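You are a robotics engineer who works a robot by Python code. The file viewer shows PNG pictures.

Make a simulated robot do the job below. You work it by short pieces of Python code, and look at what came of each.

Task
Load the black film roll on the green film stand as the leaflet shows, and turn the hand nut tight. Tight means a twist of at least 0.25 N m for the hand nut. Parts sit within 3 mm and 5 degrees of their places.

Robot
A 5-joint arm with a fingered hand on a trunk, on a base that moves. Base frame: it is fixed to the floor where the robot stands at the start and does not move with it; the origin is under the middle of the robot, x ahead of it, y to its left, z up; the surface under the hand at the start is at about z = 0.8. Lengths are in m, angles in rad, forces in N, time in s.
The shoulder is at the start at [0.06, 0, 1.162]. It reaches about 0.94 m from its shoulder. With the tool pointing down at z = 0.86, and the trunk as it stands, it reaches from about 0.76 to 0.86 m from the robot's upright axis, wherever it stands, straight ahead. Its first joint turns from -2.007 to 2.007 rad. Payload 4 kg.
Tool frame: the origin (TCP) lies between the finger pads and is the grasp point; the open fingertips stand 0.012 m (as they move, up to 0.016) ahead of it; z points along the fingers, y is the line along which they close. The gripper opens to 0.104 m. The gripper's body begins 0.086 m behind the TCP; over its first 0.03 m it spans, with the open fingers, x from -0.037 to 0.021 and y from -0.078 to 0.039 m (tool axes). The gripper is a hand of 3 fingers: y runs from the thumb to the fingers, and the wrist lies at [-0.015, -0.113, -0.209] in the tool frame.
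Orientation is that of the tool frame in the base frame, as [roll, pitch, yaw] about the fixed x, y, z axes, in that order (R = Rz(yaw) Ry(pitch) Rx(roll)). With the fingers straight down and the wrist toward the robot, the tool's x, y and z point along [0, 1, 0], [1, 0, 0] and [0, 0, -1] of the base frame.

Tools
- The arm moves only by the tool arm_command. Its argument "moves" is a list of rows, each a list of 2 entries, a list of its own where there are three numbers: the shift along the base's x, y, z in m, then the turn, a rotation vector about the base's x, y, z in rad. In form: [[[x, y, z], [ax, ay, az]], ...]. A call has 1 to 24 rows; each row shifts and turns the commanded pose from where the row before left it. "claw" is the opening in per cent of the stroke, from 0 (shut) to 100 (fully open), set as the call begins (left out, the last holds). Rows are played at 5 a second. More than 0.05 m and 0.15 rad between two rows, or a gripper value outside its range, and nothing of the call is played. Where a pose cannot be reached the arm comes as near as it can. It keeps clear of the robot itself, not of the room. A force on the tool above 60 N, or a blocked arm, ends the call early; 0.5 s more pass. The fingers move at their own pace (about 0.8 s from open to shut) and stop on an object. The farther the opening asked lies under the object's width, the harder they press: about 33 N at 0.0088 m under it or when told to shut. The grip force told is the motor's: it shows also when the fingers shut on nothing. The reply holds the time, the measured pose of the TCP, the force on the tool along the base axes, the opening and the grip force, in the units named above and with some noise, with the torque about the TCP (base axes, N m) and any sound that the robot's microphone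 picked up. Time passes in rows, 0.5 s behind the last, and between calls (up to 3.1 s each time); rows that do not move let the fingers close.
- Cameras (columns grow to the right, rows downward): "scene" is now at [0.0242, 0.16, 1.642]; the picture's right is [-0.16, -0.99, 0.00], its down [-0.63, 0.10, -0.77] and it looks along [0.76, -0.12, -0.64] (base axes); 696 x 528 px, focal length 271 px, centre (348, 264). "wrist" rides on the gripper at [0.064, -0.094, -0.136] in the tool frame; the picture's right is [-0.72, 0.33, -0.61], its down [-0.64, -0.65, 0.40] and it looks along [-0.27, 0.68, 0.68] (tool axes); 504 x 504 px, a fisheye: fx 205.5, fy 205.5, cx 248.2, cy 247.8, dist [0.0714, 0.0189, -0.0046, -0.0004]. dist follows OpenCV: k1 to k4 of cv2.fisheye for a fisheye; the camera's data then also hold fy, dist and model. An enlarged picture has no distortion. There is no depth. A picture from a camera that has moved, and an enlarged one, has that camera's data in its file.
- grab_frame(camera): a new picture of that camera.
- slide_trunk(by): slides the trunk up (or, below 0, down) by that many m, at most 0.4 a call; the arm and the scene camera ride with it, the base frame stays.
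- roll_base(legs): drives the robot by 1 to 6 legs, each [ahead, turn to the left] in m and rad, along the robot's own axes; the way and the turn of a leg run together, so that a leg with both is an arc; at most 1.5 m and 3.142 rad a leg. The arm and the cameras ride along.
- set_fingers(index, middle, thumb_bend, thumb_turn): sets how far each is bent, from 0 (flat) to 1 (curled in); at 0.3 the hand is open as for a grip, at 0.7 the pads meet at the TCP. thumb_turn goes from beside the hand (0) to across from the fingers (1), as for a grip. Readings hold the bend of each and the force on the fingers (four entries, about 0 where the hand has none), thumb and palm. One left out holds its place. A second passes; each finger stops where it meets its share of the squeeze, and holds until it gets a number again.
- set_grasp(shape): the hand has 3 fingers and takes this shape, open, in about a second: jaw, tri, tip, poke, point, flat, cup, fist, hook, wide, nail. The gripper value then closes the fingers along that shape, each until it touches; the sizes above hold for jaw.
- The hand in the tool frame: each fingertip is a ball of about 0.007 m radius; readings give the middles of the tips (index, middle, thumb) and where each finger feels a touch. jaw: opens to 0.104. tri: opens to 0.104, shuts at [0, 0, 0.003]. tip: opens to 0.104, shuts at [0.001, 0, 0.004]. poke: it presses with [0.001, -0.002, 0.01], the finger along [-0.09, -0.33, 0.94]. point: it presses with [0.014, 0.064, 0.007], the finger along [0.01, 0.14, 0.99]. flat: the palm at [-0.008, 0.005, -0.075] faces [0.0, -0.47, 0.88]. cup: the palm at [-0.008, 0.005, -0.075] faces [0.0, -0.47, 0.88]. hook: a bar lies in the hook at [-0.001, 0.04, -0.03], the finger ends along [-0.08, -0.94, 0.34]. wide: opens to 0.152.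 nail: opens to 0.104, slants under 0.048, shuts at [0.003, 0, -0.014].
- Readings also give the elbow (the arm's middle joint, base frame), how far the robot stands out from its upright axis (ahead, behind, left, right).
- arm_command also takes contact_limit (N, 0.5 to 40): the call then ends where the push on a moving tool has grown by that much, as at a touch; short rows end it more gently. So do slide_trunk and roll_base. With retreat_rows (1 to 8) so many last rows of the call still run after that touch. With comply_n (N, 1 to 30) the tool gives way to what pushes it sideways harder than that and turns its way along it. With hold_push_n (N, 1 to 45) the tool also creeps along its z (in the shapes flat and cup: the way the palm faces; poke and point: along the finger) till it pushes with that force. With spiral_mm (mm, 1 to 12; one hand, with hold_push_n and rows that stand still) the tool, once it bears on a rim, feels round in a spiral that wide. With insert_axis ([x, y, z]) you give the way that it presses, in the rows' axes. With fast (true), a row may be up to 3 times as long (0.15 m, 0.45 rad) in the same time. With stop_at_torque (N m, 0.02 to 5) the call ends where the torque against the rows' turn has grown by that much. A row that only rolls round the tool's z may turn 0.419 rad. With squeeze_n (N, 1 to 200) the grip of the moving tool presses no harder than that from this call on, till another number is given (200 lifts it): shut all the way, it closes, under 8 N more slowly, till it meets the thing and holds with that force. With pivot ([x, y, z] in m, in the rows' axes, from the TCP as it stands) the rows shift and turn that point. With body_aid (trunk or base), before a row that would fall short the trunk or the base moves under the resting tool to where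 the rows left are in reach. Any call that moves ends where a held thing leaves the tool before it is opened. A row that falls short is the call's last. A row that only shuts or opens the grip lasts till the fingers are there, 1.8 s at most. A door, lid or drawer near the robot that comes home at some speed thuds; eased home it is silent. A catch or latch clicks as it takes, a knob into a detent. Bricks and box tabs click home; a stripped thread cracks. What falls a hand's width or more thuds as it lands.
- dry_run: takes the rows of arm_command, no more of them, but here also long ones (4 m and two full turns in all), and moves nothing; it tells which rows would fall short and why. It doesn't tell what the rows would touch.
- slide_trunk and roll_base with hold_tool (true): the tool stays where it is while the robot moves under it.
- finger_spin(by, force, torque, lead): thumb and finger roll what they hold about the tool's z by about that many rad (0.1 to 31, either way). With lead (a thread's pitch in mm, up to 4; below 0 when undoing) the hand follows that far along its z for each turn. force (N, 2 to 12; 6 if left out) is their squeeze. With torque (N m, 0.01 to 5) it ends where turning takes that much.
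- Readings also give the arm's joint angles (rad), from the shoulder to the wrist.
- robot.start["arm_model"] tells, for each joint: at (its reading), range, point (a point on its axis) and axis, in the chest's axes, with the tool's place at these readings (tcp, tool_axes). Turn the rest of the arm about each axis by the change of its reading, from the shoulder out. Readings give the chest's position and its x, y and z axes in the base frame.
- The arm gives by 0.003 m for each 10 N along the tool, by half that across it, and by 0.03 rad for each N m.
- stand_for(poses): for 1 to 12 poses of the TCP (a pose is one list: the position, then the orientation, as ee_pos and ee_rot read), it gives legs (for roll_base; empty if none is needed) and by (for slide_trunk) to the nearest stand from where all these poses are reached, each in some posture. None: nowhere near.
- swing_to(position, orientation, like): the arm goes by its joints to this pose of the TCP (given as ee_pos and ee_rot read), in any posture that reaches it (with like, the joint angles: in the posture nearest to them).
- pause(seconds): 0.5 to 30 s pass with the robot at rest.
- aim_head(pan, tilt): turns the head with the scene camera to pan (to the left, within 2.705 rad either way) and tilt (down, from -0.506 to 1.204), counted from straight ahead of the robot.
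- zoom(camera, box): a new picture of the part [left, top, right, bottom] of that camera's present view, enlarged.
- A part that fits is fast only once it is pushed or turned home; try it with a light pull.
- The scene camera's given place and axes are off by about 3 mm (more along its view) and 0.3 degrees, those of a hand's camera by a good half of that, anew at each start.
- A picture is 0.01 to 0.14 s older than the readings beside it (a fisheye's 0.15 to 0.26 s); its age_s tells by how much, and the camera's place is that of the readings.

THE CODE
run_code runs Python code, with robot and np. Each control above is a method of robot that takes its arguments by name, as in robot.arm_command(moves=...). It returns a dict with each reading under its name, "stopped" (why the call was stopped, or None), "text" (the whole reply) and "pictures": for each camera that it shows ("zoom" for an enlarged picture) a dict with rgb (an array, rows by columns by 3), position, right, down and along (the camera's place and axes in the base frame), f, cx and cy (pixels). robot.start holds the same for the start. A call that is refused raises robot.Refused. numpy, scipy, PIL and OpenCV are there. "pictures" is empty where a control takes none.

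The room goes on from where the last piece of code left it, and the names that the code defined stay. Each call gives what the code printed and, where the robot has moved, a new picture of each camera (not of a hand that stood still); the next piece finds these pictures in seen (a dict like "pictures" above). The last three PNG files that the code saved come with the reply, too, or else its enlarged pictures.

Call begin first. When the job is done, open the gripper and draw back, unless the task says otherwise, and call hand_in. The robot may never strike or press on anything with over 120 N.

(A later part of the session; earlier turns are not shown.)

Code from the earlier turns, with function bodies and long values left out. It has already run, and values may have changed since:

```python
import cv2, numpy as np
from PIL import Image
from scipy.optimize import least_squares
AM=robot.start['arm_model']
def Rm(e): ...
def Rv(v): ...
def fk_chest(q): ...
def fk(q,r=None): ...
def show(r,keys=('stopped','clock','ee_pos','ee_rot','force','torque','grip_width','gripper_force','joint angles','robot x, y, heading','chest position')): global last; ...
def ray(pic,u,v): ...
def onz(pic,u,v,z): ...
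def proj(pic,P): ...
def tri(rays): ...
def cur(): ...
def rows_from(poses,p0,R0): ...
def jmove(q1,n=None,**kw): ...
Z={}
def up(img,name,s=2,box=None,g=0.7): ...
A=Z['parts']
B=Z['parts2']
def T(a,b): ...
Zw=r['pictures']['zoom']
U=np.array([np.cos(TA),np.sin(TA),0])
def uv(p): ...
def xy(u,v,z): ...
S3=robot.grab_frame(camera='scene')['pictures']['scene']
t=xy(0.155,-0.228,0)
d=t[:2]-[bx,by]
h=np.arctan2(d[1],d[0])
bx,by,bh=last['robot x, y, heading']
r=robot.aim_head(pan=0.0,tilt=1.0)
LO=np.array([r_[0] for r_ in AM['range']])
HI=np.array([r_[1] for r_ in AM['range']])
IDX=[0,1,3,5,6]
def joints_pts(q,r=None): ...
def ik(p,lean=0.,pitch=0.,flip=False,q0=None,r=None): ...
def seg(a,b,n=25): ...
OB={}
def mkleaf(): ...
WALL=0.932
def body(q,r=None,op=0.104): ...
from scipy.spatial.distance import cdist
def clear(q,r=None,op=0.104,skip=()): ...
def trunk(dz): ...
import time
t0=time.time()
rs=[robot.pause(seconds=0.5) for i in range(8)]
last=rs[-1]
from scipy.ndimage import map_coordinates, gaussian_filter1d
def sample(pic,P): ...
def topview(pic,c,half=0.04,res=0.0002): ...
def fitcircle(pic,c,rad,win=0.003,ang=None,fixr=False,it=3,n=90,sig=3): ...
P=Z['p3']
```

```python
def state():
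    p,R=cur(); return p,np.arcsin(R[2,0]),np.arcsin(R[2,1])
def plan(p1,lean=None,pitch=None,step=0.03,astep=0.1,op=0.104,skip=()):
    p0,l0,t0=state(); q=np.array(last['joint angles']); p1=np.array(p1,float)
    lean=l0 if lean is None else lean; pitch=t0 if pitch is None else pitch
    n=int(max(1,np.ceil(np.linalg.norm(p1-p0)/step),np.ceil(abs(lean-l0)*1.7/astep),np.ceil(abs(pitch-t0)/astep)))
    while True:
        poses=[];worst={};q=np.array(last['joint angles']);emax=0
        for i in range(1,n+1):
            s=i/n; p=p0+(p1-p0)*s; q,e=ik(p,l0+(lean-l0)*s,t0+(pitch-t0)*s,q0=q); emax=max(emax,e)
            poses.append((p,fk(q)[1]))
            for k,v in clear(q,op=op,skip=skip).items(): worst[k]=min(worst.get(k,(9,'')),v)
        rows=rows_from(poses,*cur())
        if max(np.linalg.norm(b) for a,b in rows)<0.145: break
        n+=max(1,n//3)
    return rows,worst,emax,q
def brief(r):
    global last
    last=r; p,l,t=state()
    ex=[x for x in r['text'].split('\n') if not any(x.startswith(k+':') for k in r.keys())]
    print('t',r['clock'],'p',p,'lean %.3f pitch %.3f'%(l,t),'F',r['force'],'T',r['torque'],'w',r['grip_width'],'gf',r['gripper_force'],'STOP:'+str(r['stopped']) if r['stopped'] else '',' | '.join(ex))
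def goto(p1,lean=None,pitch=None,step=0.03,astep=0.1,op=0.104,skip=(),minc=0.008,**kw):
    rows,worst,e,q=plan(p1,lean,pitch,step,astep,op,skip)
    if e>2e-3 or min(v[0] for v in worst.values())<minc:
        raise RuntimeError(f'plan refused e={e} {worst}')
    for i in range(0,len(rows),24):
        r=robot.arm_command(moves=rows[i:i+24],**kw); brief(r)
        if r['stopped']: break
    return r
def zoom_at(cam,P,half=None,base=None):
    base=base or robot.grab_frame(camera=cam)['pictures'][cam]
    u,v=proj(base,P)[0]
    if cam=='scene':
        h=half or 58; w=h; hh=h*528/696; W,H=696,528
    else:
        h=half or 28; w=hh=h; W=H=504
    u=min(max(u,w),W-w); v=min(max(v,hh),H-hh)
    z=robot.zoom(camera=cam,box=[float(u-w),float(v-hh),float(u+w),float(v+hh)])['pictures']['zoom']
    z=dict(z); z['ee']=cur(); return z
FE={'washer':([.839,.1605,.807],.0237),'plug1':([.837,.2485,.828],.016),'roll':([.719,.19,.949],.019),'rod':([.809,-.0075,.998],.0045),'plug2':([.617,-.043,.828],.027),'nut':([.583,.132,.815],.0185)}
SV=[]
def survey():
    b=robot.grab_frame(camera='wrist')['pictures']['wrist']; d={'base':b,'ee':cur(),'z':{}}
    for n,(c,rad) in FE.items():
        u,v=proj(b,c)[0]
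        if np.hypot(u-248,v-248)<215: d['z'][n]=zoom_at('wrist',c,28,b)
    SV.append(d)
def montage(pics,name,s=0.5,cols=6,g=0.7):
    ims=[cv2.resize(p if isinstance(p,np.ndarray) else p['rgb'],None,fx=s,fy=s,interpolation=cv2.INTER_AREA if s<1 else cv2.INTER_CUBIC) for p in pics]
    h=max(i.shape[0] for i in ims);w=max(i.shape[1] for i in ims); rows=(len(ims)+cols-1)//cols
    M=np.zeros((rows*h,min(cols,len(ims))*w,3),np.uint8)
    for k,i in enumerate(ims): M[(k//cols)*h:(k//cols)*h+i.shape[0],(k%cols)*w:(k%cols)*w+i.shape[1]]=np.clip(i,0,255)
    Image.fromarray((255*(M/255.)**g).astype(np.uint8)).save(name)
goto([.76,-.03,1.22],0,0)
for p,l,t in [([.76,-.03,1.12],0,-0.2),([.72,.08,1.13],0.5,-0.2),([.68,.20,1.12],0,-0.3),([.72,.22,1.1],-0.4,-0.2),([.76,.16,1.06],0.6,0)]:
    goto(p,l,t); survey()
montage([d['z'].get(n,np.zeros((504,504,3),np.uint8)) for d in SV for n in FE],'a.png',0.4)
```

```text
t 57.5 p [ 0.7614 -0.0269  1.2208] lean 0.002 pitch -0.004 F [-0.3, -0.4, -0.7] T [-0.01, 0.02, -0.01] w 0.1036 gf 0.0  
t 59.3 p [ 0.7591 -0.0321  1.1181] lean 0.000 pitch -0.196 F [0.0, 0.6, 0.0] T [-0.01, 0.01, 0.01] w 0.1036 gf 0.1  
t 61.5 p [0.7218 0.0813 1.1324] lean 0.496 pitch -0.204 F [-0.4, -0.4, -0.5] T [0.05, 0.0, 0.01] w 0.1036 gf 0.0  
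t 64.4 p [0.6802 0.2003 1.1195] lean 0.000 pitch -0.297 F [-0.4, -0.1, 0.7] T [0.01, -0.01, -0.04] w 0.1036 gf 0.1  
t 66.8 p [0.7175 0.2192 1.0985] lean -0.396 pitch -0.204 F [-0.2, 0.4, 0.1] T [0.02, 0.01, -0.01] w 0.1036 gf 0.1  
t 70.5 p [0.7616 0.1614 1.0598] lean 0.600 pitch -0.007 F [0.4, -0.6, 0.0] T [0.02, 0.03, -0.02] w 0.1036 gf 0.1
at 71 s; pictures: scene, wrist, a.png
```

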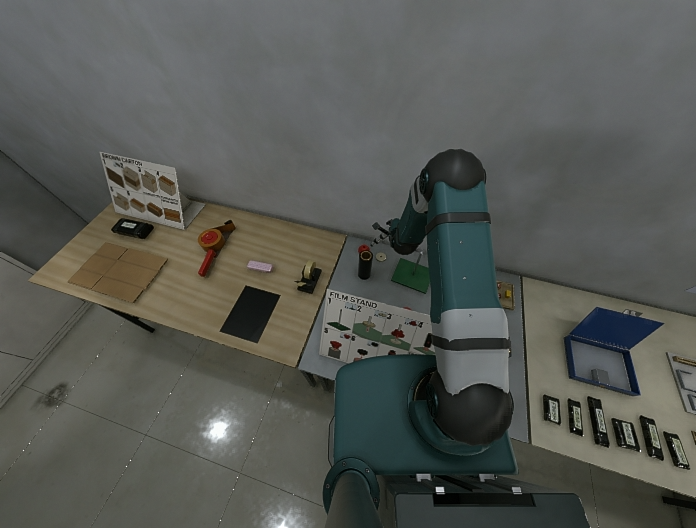

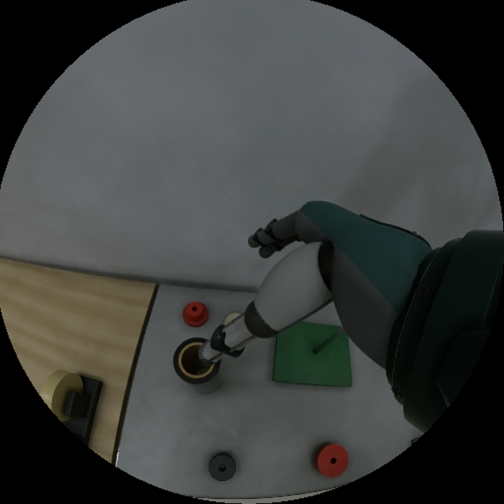

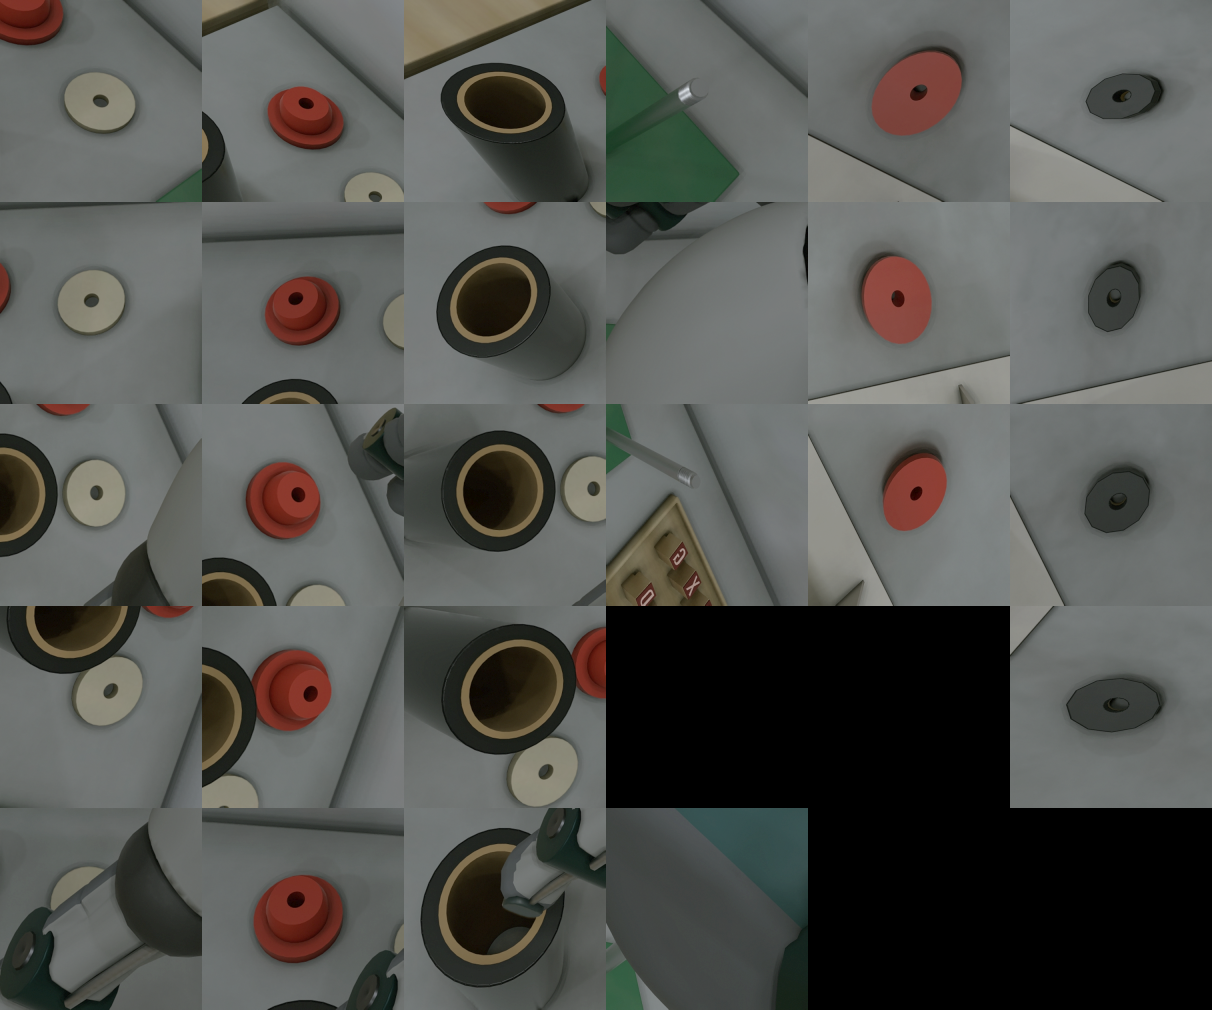

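```python
from scipy.signal import fftconvolve
def findcircle(pic,c,rad,search=0.012,res=0.0002):
    half=rad+search+0.002; T=topview(pic,np.array(c),half,res)
    T=cv2.GaussianBlur(T,(0,0),1.2); gy,gx=np.gradient(T,axis=(0,1))
    k=int(rad/res)+4; Y,X=np.mgrid[-k:k+1,-k:k+1]; Rr=np.hypot(X,Y)+1e-6; ring=np.exp(-((Rr-rad/res)/1.5)**2/2)
    S=np.sqrt(sum((fftconvolve(gx[...,i],ring*X/Rr,'same')+fftconvolve(gy[...,i],ring*Y/Rr,'same'))**2 for i in range(3)))
    m=int((rad+0.002)/res); S[:m]=0;S[-m:]=0;S[:,:m]=0;S[:,-m:]=0
    i,j=np.unravel_index(S.argmax(),S.shape)
    return fitcircle(pic,[c[0]+half-i*res,c[1]+half-j*res,c[2]],rad,win=0.0012)
RAD={'washer':.0053,'plug1':.0053,'roll':.019,'plug2':.0053,'nut':.0185}
OBS=[];ims=[]
for k,d in enumerate(SV):
    for n,rad in RAD.items():
        if n not in d['z'] or (k==4 and n=='washer'): continue
        c,rr,e=findcircle(d['z'][n],FE[n][0],rad); print(k,n,c,round(rr,4),round(e,5))
        OBS.append((k,n,d['z'][n],proj(d['z'][n],c)[0]))
        im=d['z'][n]['rgb'].copy(); th=np.linspace(0,6.28,24)
        for a in proj(d['z'][n],c+rr*np.stack([np.cos(th),np.sin(th),0*th],1)): cv2.circle(im,(int(a[0]),int(a[1])),2,(0,255,0),-1)
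        ims.append(im[100:404,100:404])
montage(ims,'a.png',0.7)
montage([SV[0]['z']['rod'],SV[2]['z']['rod']],'b.png',1)
```

```text
0 washer [0.8369 0.1669 0.807 ] 0.0054 2e-05
0 plug1 [0.8353 0.255  0.828 ] 0.0054 4e-05
0 roll [0.7165 0.1965 0.949 ] 0.0191 2e-05
0 plug2 [ 0.6142 -0.0437  0.828 ] 0.0054 3e-05
0 nut [0.5765 0.1328 0.815 ] 0.0187 0.00039
1 washer [0.8364 0.1701 0.807 ] 0.0054 4e-05
1 plug1 [0.8354 0.2584 0.828 ] 0.0054 2e-05
1 roll [0.7162 0.1992 0.949 ] 0.0191 2e-05
1 plug2 [ 0.6126 -0.0394  0.828 ] 0.0054 4e-05
1 nut [0.5755 0.1347 0.815 ] 0.0187 0.00047
2 washer [0.8369 0.1677 0.807 ] 0.0054 6e-05
2 plug1 [0.835  0.2557 0.828 ] 0.0054 4e-05
2 roll [0.7168 0.196  0.949 ] 0.0191 2e-05
2 plug2 [ 0.6153 -0.044   0.828 ] 0.0054 2e-05
2 nut [0.578  0.1271 0.815 ] 0.019 0.00037
3 washer [0.8369 0.1657 0.807 ] 0.0054 4e-05
3 plug1 [0.8353 0.2539 0.828 ] 0.0054 4e-05
3 roll [0.717 0.195 0.949] 0.0191 2e-05
3 nut [0.5774 0.1265 0.815 ] 0.0187 0.0004
4 plug1 [0.8369 0.2565 0.828 ] 0.0054 2e-05
4 roll [0.7171 0.1967 0.949 ] 0.0192 4e-05
at 71 s; pictures: a.png, b.png
```

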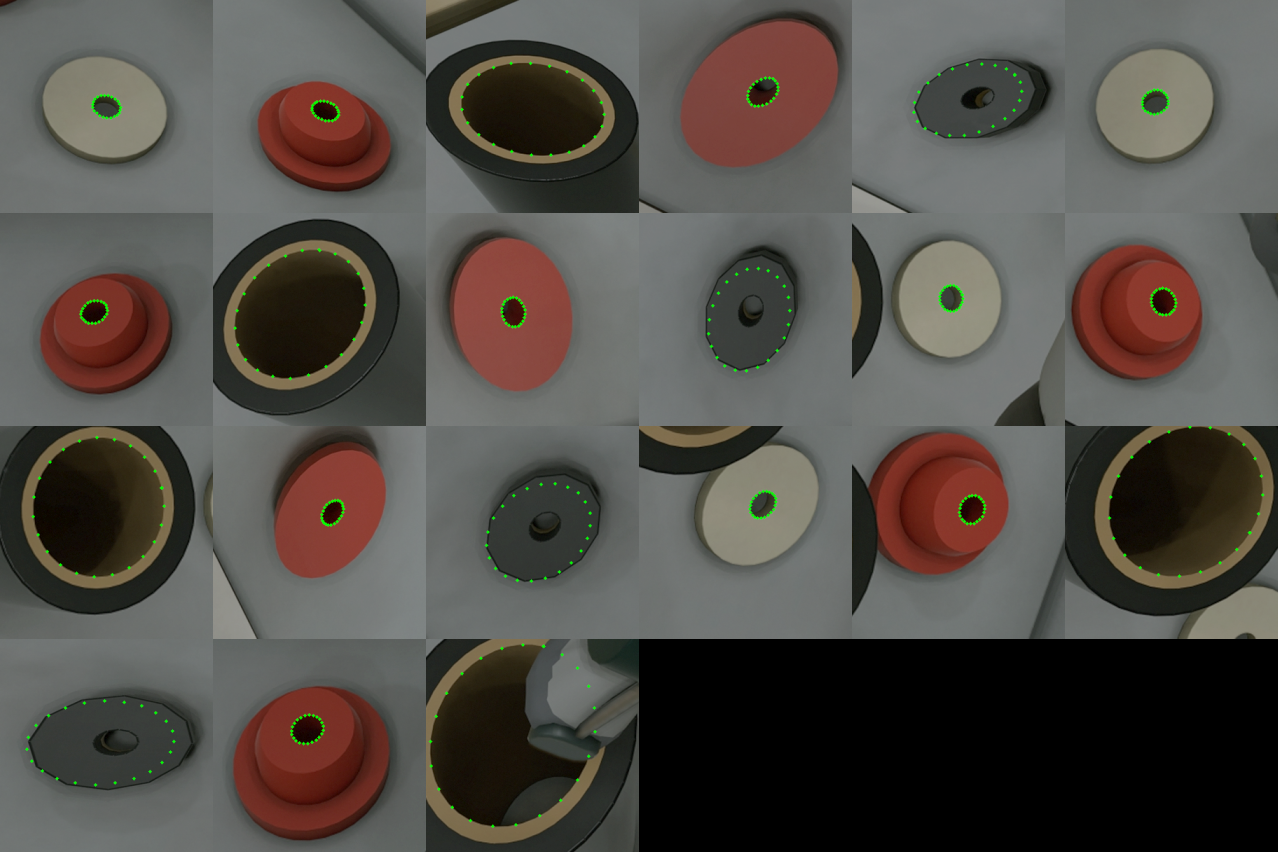

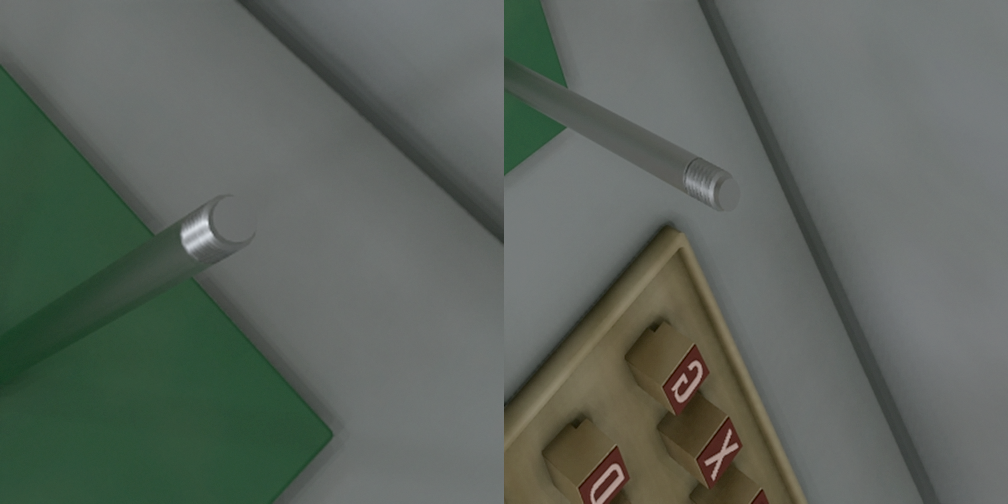

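```python
OBS=[o for o in OBS if o[1]!='nut']
for k in range(4):
    pic=SV[k]['z']['nut']; c,rr,e=findcircle(pic,[.578,.131,.818],0.0055,search=0.007); print(k,c,rr,e); OBS.append((k,'nut',pic,proj(pic,c)[0]))
OBS+= [(0,'rod',SV[0]['z']['rod'],np.array([233.5,219.])),(2,'rod',SV[2]['z']['rod'],np.array([728-504,192.5]))]
for key,pic,names in [('w2a',Z['w2a'],['plug2','nut']),('Zw',Zw,['washer','plug1','roll','plug2'])]:
    for n in names:
        c,rr,e=findcircle(pic,FE[n][0],{'nut':.0055}.get(n,RAD[n])); print(key,n,c,rr,e); OBS.append((key,n,pic,proj(pic,c)[0]))
OBS.append(('Zw','rod',Zw,np.array([458.5,157.])))
SOBS=[]
for key,pic,names in [('A',A,['plug1','roll']),('B',B,['plug1','roll']),('P',Z['p3'],['washer','plug1','roll'])]:
    for n in names:
        c,rr,e=findcircle(pic,FE[n][0],RAD[n]); print(key,n,c,rr,e); SOBS.append((key,n,pic,proj(pic,c)[0]))
SOBS+=[('A','rod',A,np.array([475,95.])),('B','rod',B,np.array([825,121.])/1.6),('P','rod',Z['p3'],np.array([1045,346.])/2)]
def adj(pic,x):
    Cm=np.stack([pic['right'],pic['down'],pic['along']],1); C2=Cm@Rv(x[3:6]); o=dict(pic)
    o['position']=np.array(pic['position'])+Cm@x[:3]; o['right'],o['down'],o['along']=C2.T; return o
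def bundle():
    names=list(FE); keys=sorted({str(o[0]) for o in OBS+SOBS})
    def res(x):
        out=[x[:3]/.002,x[3:6]/.004,x[6:9]/.003,x[9:12]/.005]
        pts=x[12:12+3*len(names)].reshape(-1,3); nz=x[12+3*len(names):].reshape(-1,6)
        out+=[(nz[:,:3]/.0008).ravel(),(nz[:,3:]/.002).ravel()]
        for lst,e in ((OBS,x[:6]),(SOBS,x[6:12])):
            for k,n,pic,u in lst:
                out.append((proj(adj(pic,e+nz[keys.index(str(k))]),pts[names.index(n)])[0]-u)/(1.5 if n in('nut','rod') else 0.7))
        return np.concatenate(out)
    x0=np.r_[np.zeros(12),np.array([FE[n][0] for n in names]).ravel(),np.zeros(6*len(keys))]
    s=least_squares(res,x0,loss='soft_l1',x_scale=1e-3); cov=np.linalg.inv(s.jac.T@s.jac); sd=np.sqrt(np.diag(cov))
    print('cost',s.cost,len(s.fun),'wrist',s.x[:6],sd[:6],'scene',s.x[6:12],sd[6:12])
    pts={n:s.x[12+3*i:15+3*i] for i,n in enumerate(names)}
    for i,n in enumerate(names): print(n,pts[n],sd[12+3*i:15+3*i])
    print(np.abs(s.x[12+3*len(names):].reshape(-1,6)).mean(0))
    return s.x[:6],s.x[6:12],pts
CW,CS,PT=bundle()
```

```text
0 [0.5795 0.1305 0.818 ] 0.005852317069236927 8.207550686979963e-05
1 [0.5785 0.1344 0.818 ] 0.005720418730802242 0.0001317139662732978
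2 [0.5803 0.1289 0.818 ] 0.0058781312719339 5.6625868044073505e-05
3 [0.5799 0.1281 0.818 ] 0.005753662636916246 0.00014154685386613122
w2a plug2 [ 0.6105 -0.0468  0.828 ] 0.0053643244440238535 0.00011743108635163925
w2a nut [0.5776 0.1279 0.815 ] 0.005797930193380962 0.00016843620771575616
Zw washer [0.8409 0.1719 0.807 ] 0.005244374564293804 0.00017540876160424858
Zw plug1 [0.8388 0.2601 0.828 ] 0.005236946913159548 0.00017561951458384094
Zw roll [0.7194 0.2005 0.949 ] 0.019040350756920888 8.042185319727391e-05
Zw plug2 [ 0.6187 -0.0396  0.828 ] 0.005262675863089145 0.00012873350772226507
A plug1 [0.8344 0.2494 0.828 ] 0.005337641431540515 9.01060186419317e-05
A roll [0.7168 0.1907 0.949 ] 0.018970853092964708 9.78978429662207e-05
B plug1 [0.8364 0.2492 0.828 ] 0.005289402575866697 0.000100252643472742
B roll [0.7191 0.1904 0.949 ] 0.019015918023729993 7.6380573066347e-05
P washer [0.8388 0.1603 0.807 ] 0.005303901809661867 0.0001327321423552361
P plug1 [0.8374 0.2484 0.828 ] 0.0053271664589029915 0.00010670219402951096
P roll [0.7197 0.1901 0.949 ] 0.018969174401838037 7.89431129880544e-05
cost 18.755934323146164 152 wrist [ 0.0005  0.0003 -0.0021 -0.0013  0.0019 -0.0025] [0.0008 0.0007 0.0014 0.0018 0.0016 0.0026] scene [-0.0024  0.0008  0.0019  0.0018 -0.002  -0.0028] [0.0023 0.0022 0.003  0.0023 0.0024 0.0033]
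washer [0.8347 0.1658 0.8121] [0.0014 0.0009 0.003 ]
plug1 [0.8329 0.2533 0.8329] [0.0015 0.0012 0.0029]
roll [0.7147 0.1945 0.9543] [0.0009 0.0009 0.0022]
rod [ 0.8074 -0.0009  1.    ] [0.0012 0.0009 0.0022]
plug2 [ 0.6137 -0.0435  0.8339] [0.0009 0.0009 0.003 ]
nut [0.5796 0.1286 0.8262] [0.0008 0.0009 0.003 ]
[0.0002 0.0003 0.0002 0.0014 0.0006 0.0016]
at 71 s; pictures: none, as the robot has not moved
```

```python
def fw(p): return adj(p,CW)
def fs(p): return adj(p,CS)
OB['rod']=(seg(np.array([.8074,-.001,.81]),np.array([.8074,-.001,1.0])),0.005)
OB['roll']=(seg(np.array([.7147,.1945,.81]),np.array([.7147,.1945,.93])),0.029)
def tcp_for(c,off,lean=0,pitch=0,flip=False):
    p=np.array(c,float)
    for i in range(3):
        q,e=ik(p,lean,pitch,flip); R=fk(q)[1]; p=np.array(c)-R@np.array(off)
    return p
def intool(P):
    p,R=cur(); return R.T@(np.asarray(P)-p)
p=tcp_for([.7147,.1945,1.0],[-.002,0,0])
goto(p+[0,0,.03],0,0)
r=robot.slide_trunk(by=-0.05,hold_tool=True); brief(r)
goto(p+[0,0,-.02],0,0,minc=0)
z=zoom_at('wrist',PT['roll'],70); c,rr,e=findcircle(fw(z),PT['roll'],.019,search=0.006); print(c,rr,intool(c))
z2=zoom_at('scene',PT['roll'])
```

```text
t 73.3 p [0.712  0.1952 1.0298] lean -0.005 pitch 0.008 F [-0.7, 0.5, -0.3] T [0.0, 0.04, 0.01] w 0.1036 gf 0.1  
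t 74.8 p [0.712  0.1956 1.0303] lean -0.003 pitch 0.008 F [0.2, 0.4, -0.2] T [0.0, 0.0, 0.03] w 0.1036 gf 0.1  
t 75.7 p [0.7153 0.1961 0.9806] lean -0.000 pitch -0.005 F [0.5, -0.2, 1.0] T [0.03, 0.01, -0.03] w 0.1036 gf 0.1  
[0.7155 0.1939 0.9543] 0.01893291934530878 [-0.0019 -0.001   0.0263]
at 76 s; pictures: scene, wrist, 097_zoom.png, 099_zoom.png
```

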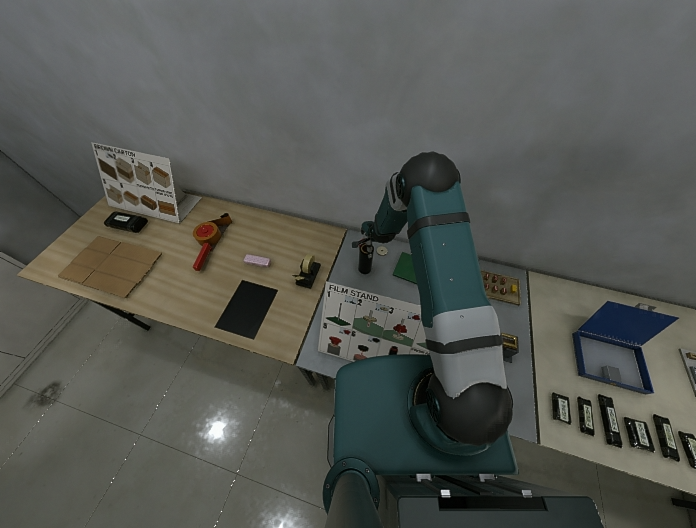

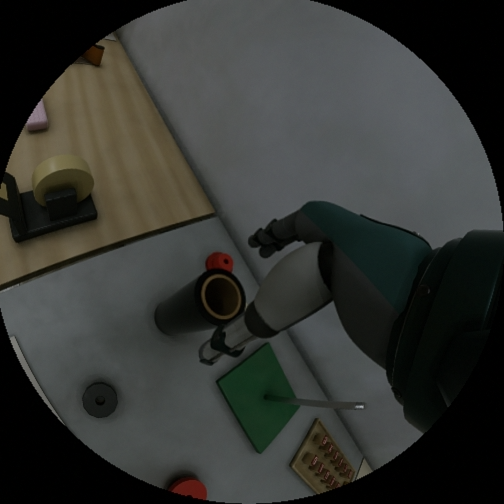

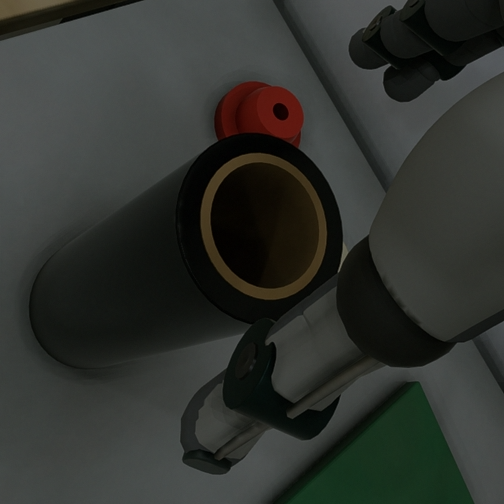

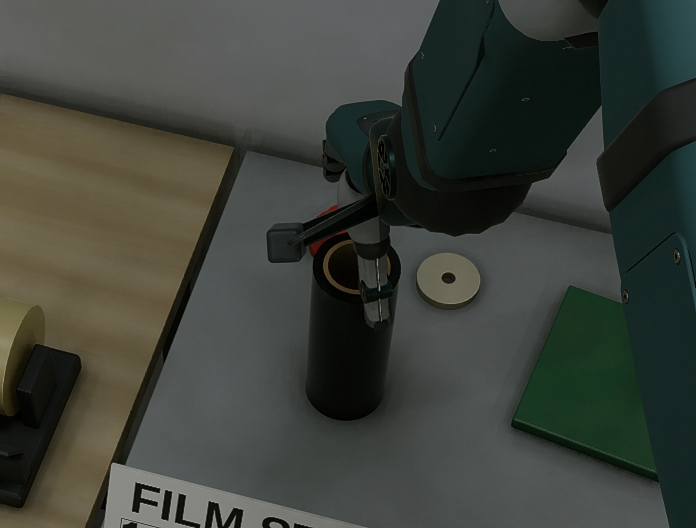

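```python
def rel(d,n=None,still=0,step=0.02,yaw=True,**kw):
    d=np.array(d,float); n=n or int(max(1,np.ceil(np.linalg.norm(d)/step)))
    p,R=cur(); c=np.array(last['chest position'])+0.06*np.array(last['chest axes'][0])
    dy=(np.arctan2(*(p+d-c)[[1,0]])-np.arctan2(*(p-c)[[1,0]])) if yaw else 0
    rows=[[list(map(float,d/n)),[0,0,float(dy/n)]]]*n+[[[0,0,0],[0,0,0]]]*still
    r=robot.arm_command(moves=rows,**kw); brief(r); return r
def hand(r=None):
    r=r or last
    print({k:r[k] for k in r if k in('shape','bend','finger forces','fingertips') or 'touch' in k or 'feel' in k})
def grip(claw,n=4,**kw):
    r=robot.arm_command(moves=[[[0,0,0],[0,0,0]]]*n,claw=claw,**kw); brief(r); hand(); return r
rel([0,0,-0.055],contact_limit=6)
grip(62)
z=zoom_at('wrist',PT['roll'],80); c,rr,e=findcircle(fw(z),PT['roll'],.019,search=0.006); print(c,rr,intool(c))
grip(0,squeeze_n=12)
z=zoom_at('wrist',PT['roll'],80); c,rr,e=findcircle(fw(z),PT['roll'],.019,search=0.006); print(c,rr,intool(c))
```

```text
t 78.3 p [0.7151 0.197  0.9242] lean -0.001 pitch -0.002 F [0.1, -0.3, 0.5] T [0.02, 0.0, -0.03] w 0.1036 gf 0.1  
t 80.3 p [0.7148 0.1971 0.9242] lean -0.001 pitch -0.002 F [0.5, -0.5, 0.5] T [0.02, -0.03, 0.0] w 0.0656 gf 0.1  
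{'shape': 'jaw', 'bend': [0.45, 0.45, 0.44, 1.0], 'finger forces': [0.0, 0.1, 0.1, 0.0, 0.0, 0.0], 'fingertips': [[0.0058, 0.0405, 0.0042], [-0.0106, 0.0391, 0.0036], [0.0002, -0.0405, 0.0021]]}
[0.7138 0.1945 0.9543] 0.018614488490319877 [-0.0016 -0.0024 -0.0301]
t 82.2 p [0.7147 0.1973 0.9243] lean -0.001 pitch 0.001 F [0.1, 0.1, 0.1] T [0.01, -0.05, 0.01] w 0.048 gf 11.7  
{'shape': 'jaw', 'bend': [0.51, 0.51, 0.5, 1.0], 'finger forces': [7.3, 4.9, 0.0, 0.0, 12.0, 0.0], 'fingertips': [[0.0058, 0.0313, 0.004], [-0.0113, 0.031, 0.0035], [0.0003, -0.0341, 0.0035]], 'touch': [[0.004, 0.0264, 0.0039], [-0.0101, 0.0262, 0.0044], [-0.0013, -0.0292, 0.0035]]}
[0.712  0.1925 0.9543] 0.018645237392409794 [-0.0022 -0.005  -0.03  ]
at 82 s; pictures: scene, wrist, 104_zoom.png, 107_zoom.png
```

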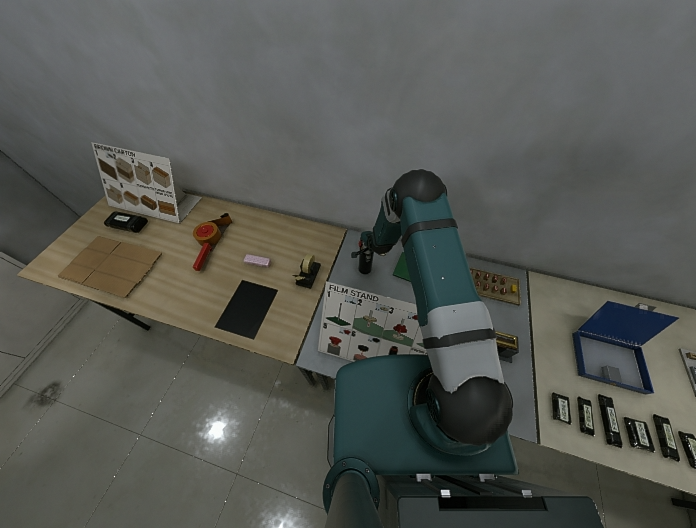

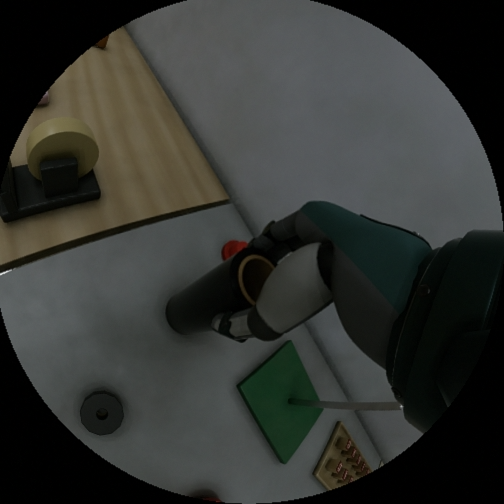

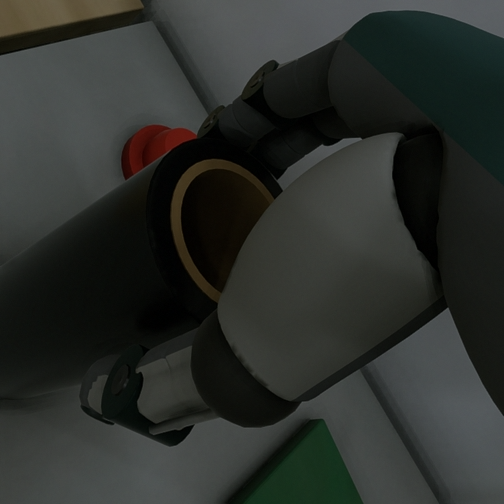

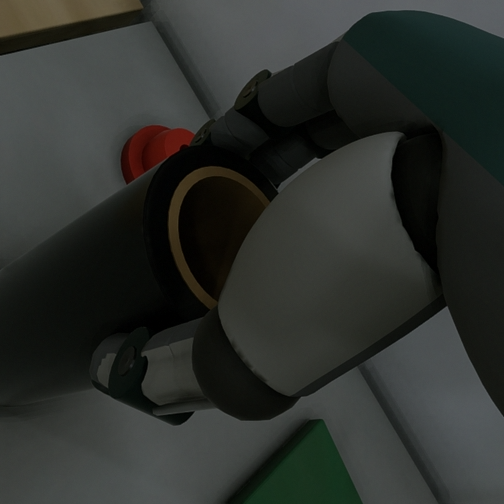

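```python
del OB['roll']
Zg=last['ee_pos'][2]
rel([0,0,0.06],step=0.012,still=3); hand()
goto([0.69,0.06,1.0],0,0,op=.058)
goto([0.69,-0.08,1.0],0,0,op=.058)
PARK=xy(0.68,-0.34,0)
goto([PARK[0],PARK[1],0.96],0,0,op=.058); hand()
```

```text
t 83.8 p [0.7151 0.1958 0.9835] lean -0.001 pitch -0.002 F [0.4, -0.2, -2.0] T [0.0, 0.03, 0.02] w 0.0476 gf 12.0  
{'shape': 'jaw', 'bend': [0.51, 0.51, 0.5, 1.0], 'finger forces': [7.0, 4.9, 0.1, 0.0, 11.8, 0.0], 'fingertips': [[0.0058, 0.0313, 0.004], [-0.0113, 0.031, 0.0035], [0.0003, -0.0341, 0.0035]], 'touch': [[0.0037, 0.0275, 0.0039], [-0.0115, 0.0256, 0.0045], [-0.0015, -0.0284, 0.0032]]}
t 85.3 p [0.6912 0.0599 1.0022] lean 0.000 pitch 0.005 F [-0.2, 0.1, -2.3] T [-0.03, 0.0, 0.01] w 0.0475 gf 12.4  
t 86.8 p [ 0.6896 -0.0801  0.9994] lean 0.001 pitch -0.001 F [0.1, 0.3, -2.3] T [-0.02, 0.0, -0.01] w 0.0475 gf 11.9  
t 88.4 p [ 0.732  -0.2067  0.9588] lean -0.002 pitch -0.005 F [0.2, -0.1, -1.2] T [0.0, 0.0, -0.04] w 0.048 gf 11.9  
{'shape': 'jaw', 'bend': [0.52, 0.52, 0.5, 1.0], 'finger forces': [7.5, 5.1, 0.0, 0.0, 12.1, 0.0], 'fingertips': [[0.0069, 0.0299, 0.0041], [-0.0113, 0.031, 0.0035], [-0.0023, -0.0349, 0.0029]], 'touch': [[0.0039, 0.0272, 0.004], [-0.0096, 0.0255, 0.0044], [-0.0025, -0.0301, 0.0028]]}
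at 88 s; pictures: scene, wrist
```

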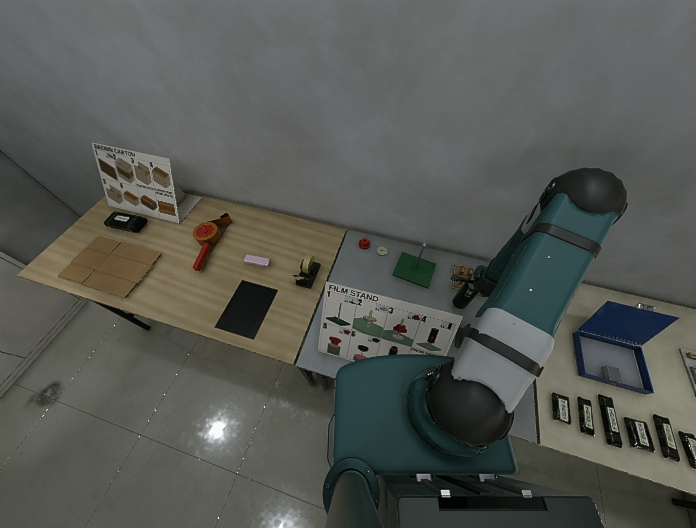

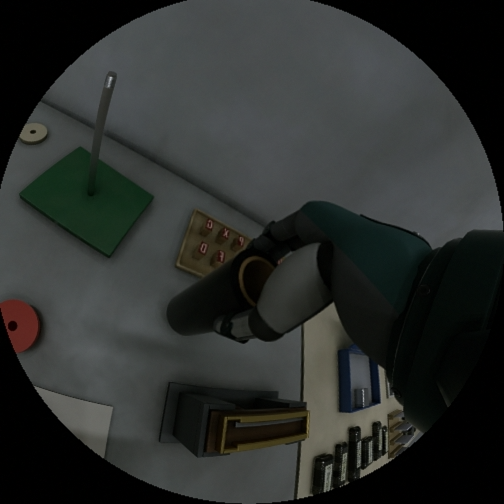

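```python
rel([0,0,-0.028],contact_limit=4)
r=rel([0,0,-0.009],step=0.001,contact_limit=3)
brief(robot.pause(seconds=1))
```

```text
t 89.9 p [ 0.7303 -0.2074  0.9305] lean -0.002 pitch -0.005 F [0.3, -1.7, -1.2] T [0.04, 0.01, 0.03] w 0.0478 gf 11.9  
t 92.5 p [ 0.7314 -0.2049  0.9237] lean -0.001 pitch -0.004 F [-1.1, -0.3, -1.2] T [-0.02, -0.03, -0.02] w 0.0483 gf 11.6 STOP:stopped in row 9: the force on the tool changed by as much as was asked; the commanded pose now lies on the row's line, as far along as the tool got 
t 93.5 p [ 0.7315 -0.2049  0.9238] lean -0.001 pitch -0.004 F [-0.2, 0.9, -1.2] T [-0.01, 0.01, 0.01] w 0.0483 gf 12.1
at 94 s; pictures: scene, wrist
```

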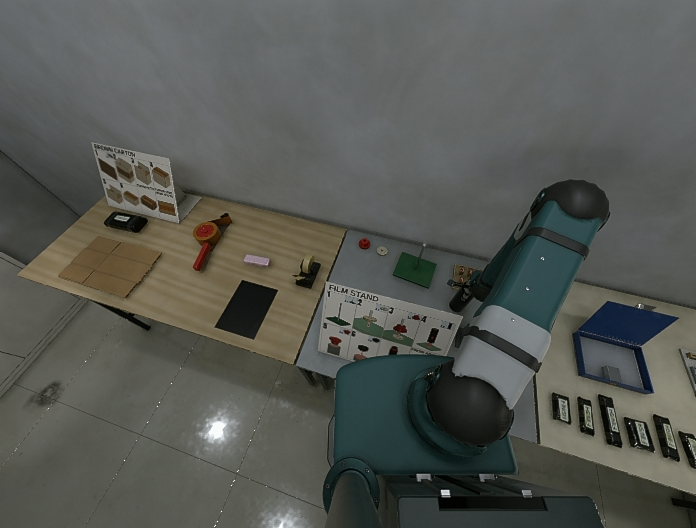

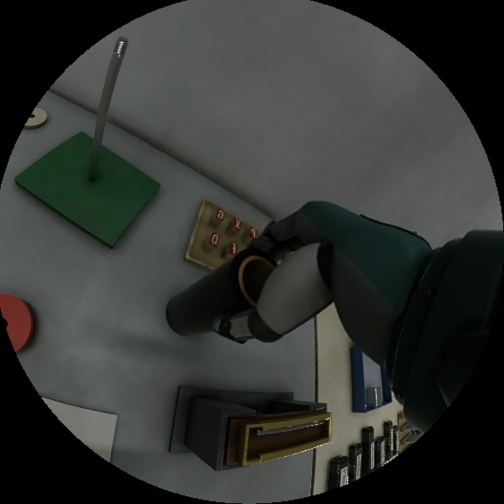

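```python
RZ=[zoom_at('wrist',PT['rod'],20)]
grip(60,n=3); grip(85,n=2)
rel([0,0,0.07],step=0.02,contact_limit=5)
z=zoom_at('wrist',[PARK[0],PARK[1],.952],70); c,rr,e=findcircle(fw(z),[PARK[0],PARK[1],.952],.019,search=0.01); print(c,rr,intool(c))
FE['roll2']=(list(c),.019); OBS.append(('k5','roll2',z,proj(fw(z),c)[0]))
OB['roll']=(seg(np.array([c[0],c[1],.81]),np.array([c[0],c[1],.93])),0.029)
RZ.append(zoom_at('wrist',PT['rod'],20))
z=zoom_at('wrist',PT['plug2'],28); c,rr,e=findcircle(fw(z),PT['plug2'],.0054,search=0.008); print(c,rr); OBS.append(('k5','plug2',z,proj(fw(z),c)[0]))
z=zoom_at('wrist',PT['washer'],20); c,rr,e=findcircle(fw(z),PT['washer'],.0054,search=0.008); print(c,rr); OBS.append(('k5','washer',z,proj(fw(z),c)[0]))
montage(RZ+[z],'a.png',1)
for z in RZ: print(proj(fw(z),PT['rod']))
```

```text
t 94.9 p [ 0.7316 -0.2049  0.9237] lean -0.001 pitch -0.004 F [-0.3, 0.3, 0.4] T [0.03, 0.0, -0.01] w 0.063 gf 0.1  
{'shape': 'jaw', 'bend': [0.46, 0.46, 0.46, 1.0], 'finger forces': [0.1, 0.0, 0.0, 0.1, 0.0, 0.0], 'fingertips': [[0.0065, 0.0383, 0.0048], [-0.0116, 0.0381, 0.0032], [-0.0005, -0.0398, 0.0032]]}
t 95.9 p [ 0.7315 -0.2049  0.9237] lean -0.001 pitch -0.004 F [-0.8, 0.3, 0.2] T [0.01, 0.03, -0.01] w 0.0885 gf 0.0  
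{'shape': 'jaw', 'bend': [0.36, 0.36, 0.36, 0.98], 'finger forces': [0.1, 0.0, 0.0, 0.0, 0.0, 0.1], 'fingertips': [[0.0062, 0.051, 0.004], [-0.011, 0.0513, 0.004], [0.0001, -0.052, 0.0033]]}
t 99.2 p [ 0.7299 -0.2049  0.9933] lean -0.001 pitch -0.004 F [-0.5, 0.0, -0.4] T [-0.03, 0.01, 0.03] w 0.0885 gf 0.1  
[ 0.7288 -0.2093  0.952 ] 0.019165296182681157 [-0.0045 -0.0004  0.0413]
[ 0.613  -0.0443  0.8339] 0.00529194824279541
[0.8333 0.1644 0.8121] 0.005270285903279991
[[421.8528 186.2408]]
[[290.6882 287.0026]]
at 99 s; pictures: scene, wrist, a.png
```

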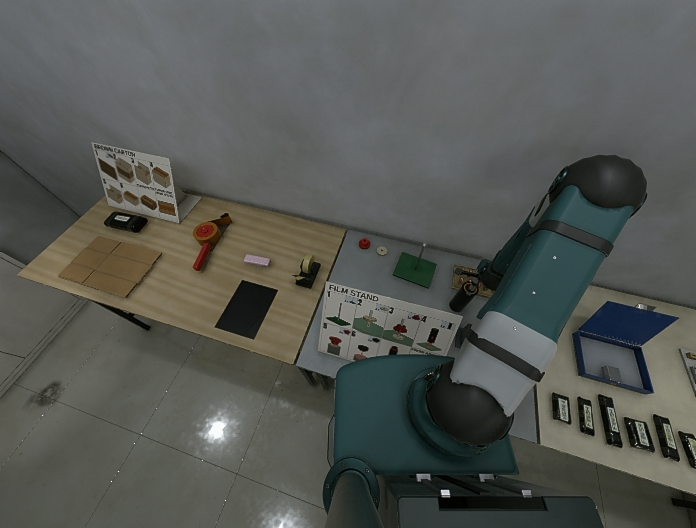

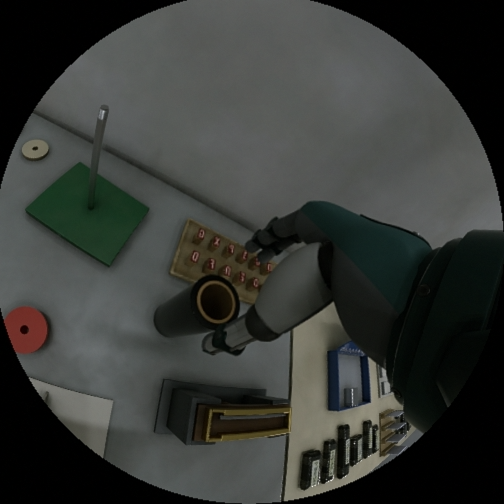

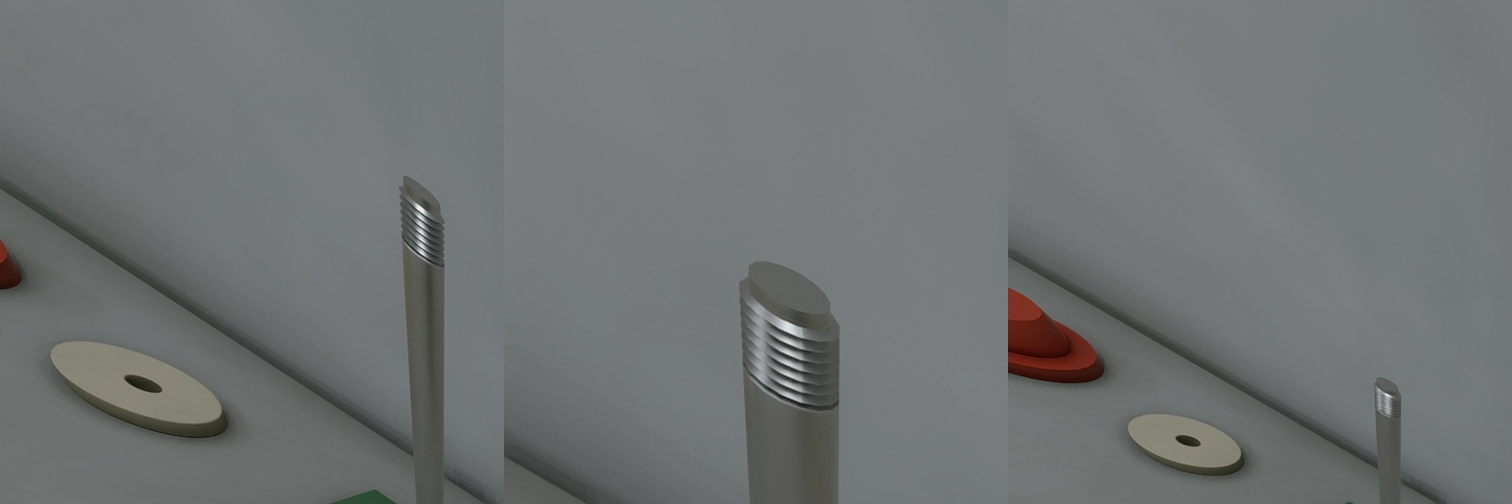

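```python
OBS+=[('k5','rod',RZ[1],np.array([285.,289.])),('k4','rod',RZ[0],np.array([422.,192.]))]
del FE['roll2']; OBS=[o for o in OBS if o[1]!='roll2']
ROLL2=np.array([0.7288,-0.2093,0.952])
CW,CS,PT=bundle()
goto([.73,-.2,1.07],0,0)
goto([.76,.15,1.07],0.6,0)
r=robot.set_grasp(shape='nail'); brief(r); hand()
goto([.80,.16,0.93],0.6,0)
ims=[]
for cl in (55,45,38):
    grip(cl,n=3); p,R=cur(); ims.append(zoom_at('wrist',p+R@np.array([0,-.01,0]),70))
montage(ims,'a.png',1,g=0.5)
z=zoom_at('scene',p); up(z['rgb'],'b.png',1.5,g=0.55)
```

```text
cost 19.531829950853968 172 wrist [ 0.0006  0.0002 -0.0018 -0.0016  0.0018 -0.0014] [0.0008 0.0007 0.0013 0.0017 0.0015 0.0021] scene [-0.0025  0.0008  0.0013  0.0015 -0.0021 -0.0027] [0.0023 0.0021 0.0025 0.0022 0.0023 0.0031]
washer [0.8353 0.1659 0.8105] [0.0011 0.0009 0.0021]
plug1 [0.8336 0.2537 0.8315] [0.0012 0.001  0.0022]
roll [0.715  0.1947 0.9533] [0.0008 0.0008 0.0018]
rod [ 0.8076 -0.001   0.9994] [0.001  0.0007 0.0016]
plug2 [ 0.6135 -0.0437  0.8324] [0.0008 0.0007 0.0021]
nut [0.5795 0.1288 0.8247] [0.0008 0.0007 0.0023]
[0.0002 0.0003 0.0002 0.0013 0.0006 0.0014]
t 100.5 p [ 0.7308 -0.2004  1.0713] lean 0.000 pitch 0.001 F [-0.6, 0.0, -0.2] T [0.0, 0.01, -0.01] w 0.0885 gf 0.1  
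t 103.4 p [0.7595 0.1489 1.0685] lean 0.601 pitch -0.002 F [0.3, 0.2, 0.0] T [-0.02, -0.02, 0.02] w 0.0885 gf 0.0  
t 104.3 p [0.7593 0.1486 1.0687] lean 0.601 pitch -0.001 F [0.5, -0.3, -0.7] T [0.02, -0.04, -0.02] w 0.096 gf 0.0  
{'shape': 'nail', 'bend': [0.31, 0.9, 0.33, 0.97], 'finger forces': [0.1, 0.0, 0.0, 0.0, 0.0, 0.0], 'fingertips': [[-0.0003, 0.0569, 0.003], [-0.0089, -0.0032, -0.0423], [0.0005, -0.0589, 0.0017]]}
t 105.9 p [0.7983 0.1601 0.9332] lean 0.600 pitch -0.002 F [-0.2, -0.2, 0.4] T [0.0, 0.03, 0.04] w 0.1006 gf 0.1  
t 107.3 p [0.7985 0.16   0.933 ] lean 0.600 pitch -0.002 F [-0.4, 0.3, 0.2] T [0.03, -0.03, -0.01] w 0.0572 gf 0.1  
{'shape': 'nail', 'bend': [0.53, 0.93, 0.38, 1.0], 'finger forces': [0.1, 0.1, 0.1, 0.0, 0.1, 0.0], 'fingertips': [[0.0003, 0.0358, -0.0074], [-0.0095, -0.0034, -0.0473], [-0.0003, -0.0356, -0.0078]]}
t 109.3 p [0.7985 0.16   0.933 ] lean 0.600 pitch -0.002 F [0.3, 0.4, -0.6] T [0.01, -0.01, 0.01] w 0.0466 gf 0.0  
{'shape': 'nail', 'bend': [0.6, 0.93, 0.39, 1.0], 'finger forces': [0.1, 0.0, 0.0, 0.1, 0.0, 0.0], 'fingertips': [[0.0008, 0.0313, -0.014], [-0.0095, -0.0034, -0.0473], [0.001, -0.0315, -0.0137]]}
t 110.5 p [0.7985 0.16   0.933 ] lean 0.600 pitch -0.002 F [0.5, 0.1, -1.0] T [0.02, 0.01, 0.01] w 0.0394 gf 0.1  
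{'shape': 'nail', 'bend': [0.65, 0.93, 0.44, 1.0], 'finger forces': [0.1, 0.1, 0.0, 0.1, 0.1, 0.0], 'fingertips': [[0.0012, 0.0265, -0.014], [-0.0095, -0.0034, -0.0473], [0.0011, -0.027, -0.0152]]}
at 111 s; pictures: scene, wrist, a.png, b.png
```

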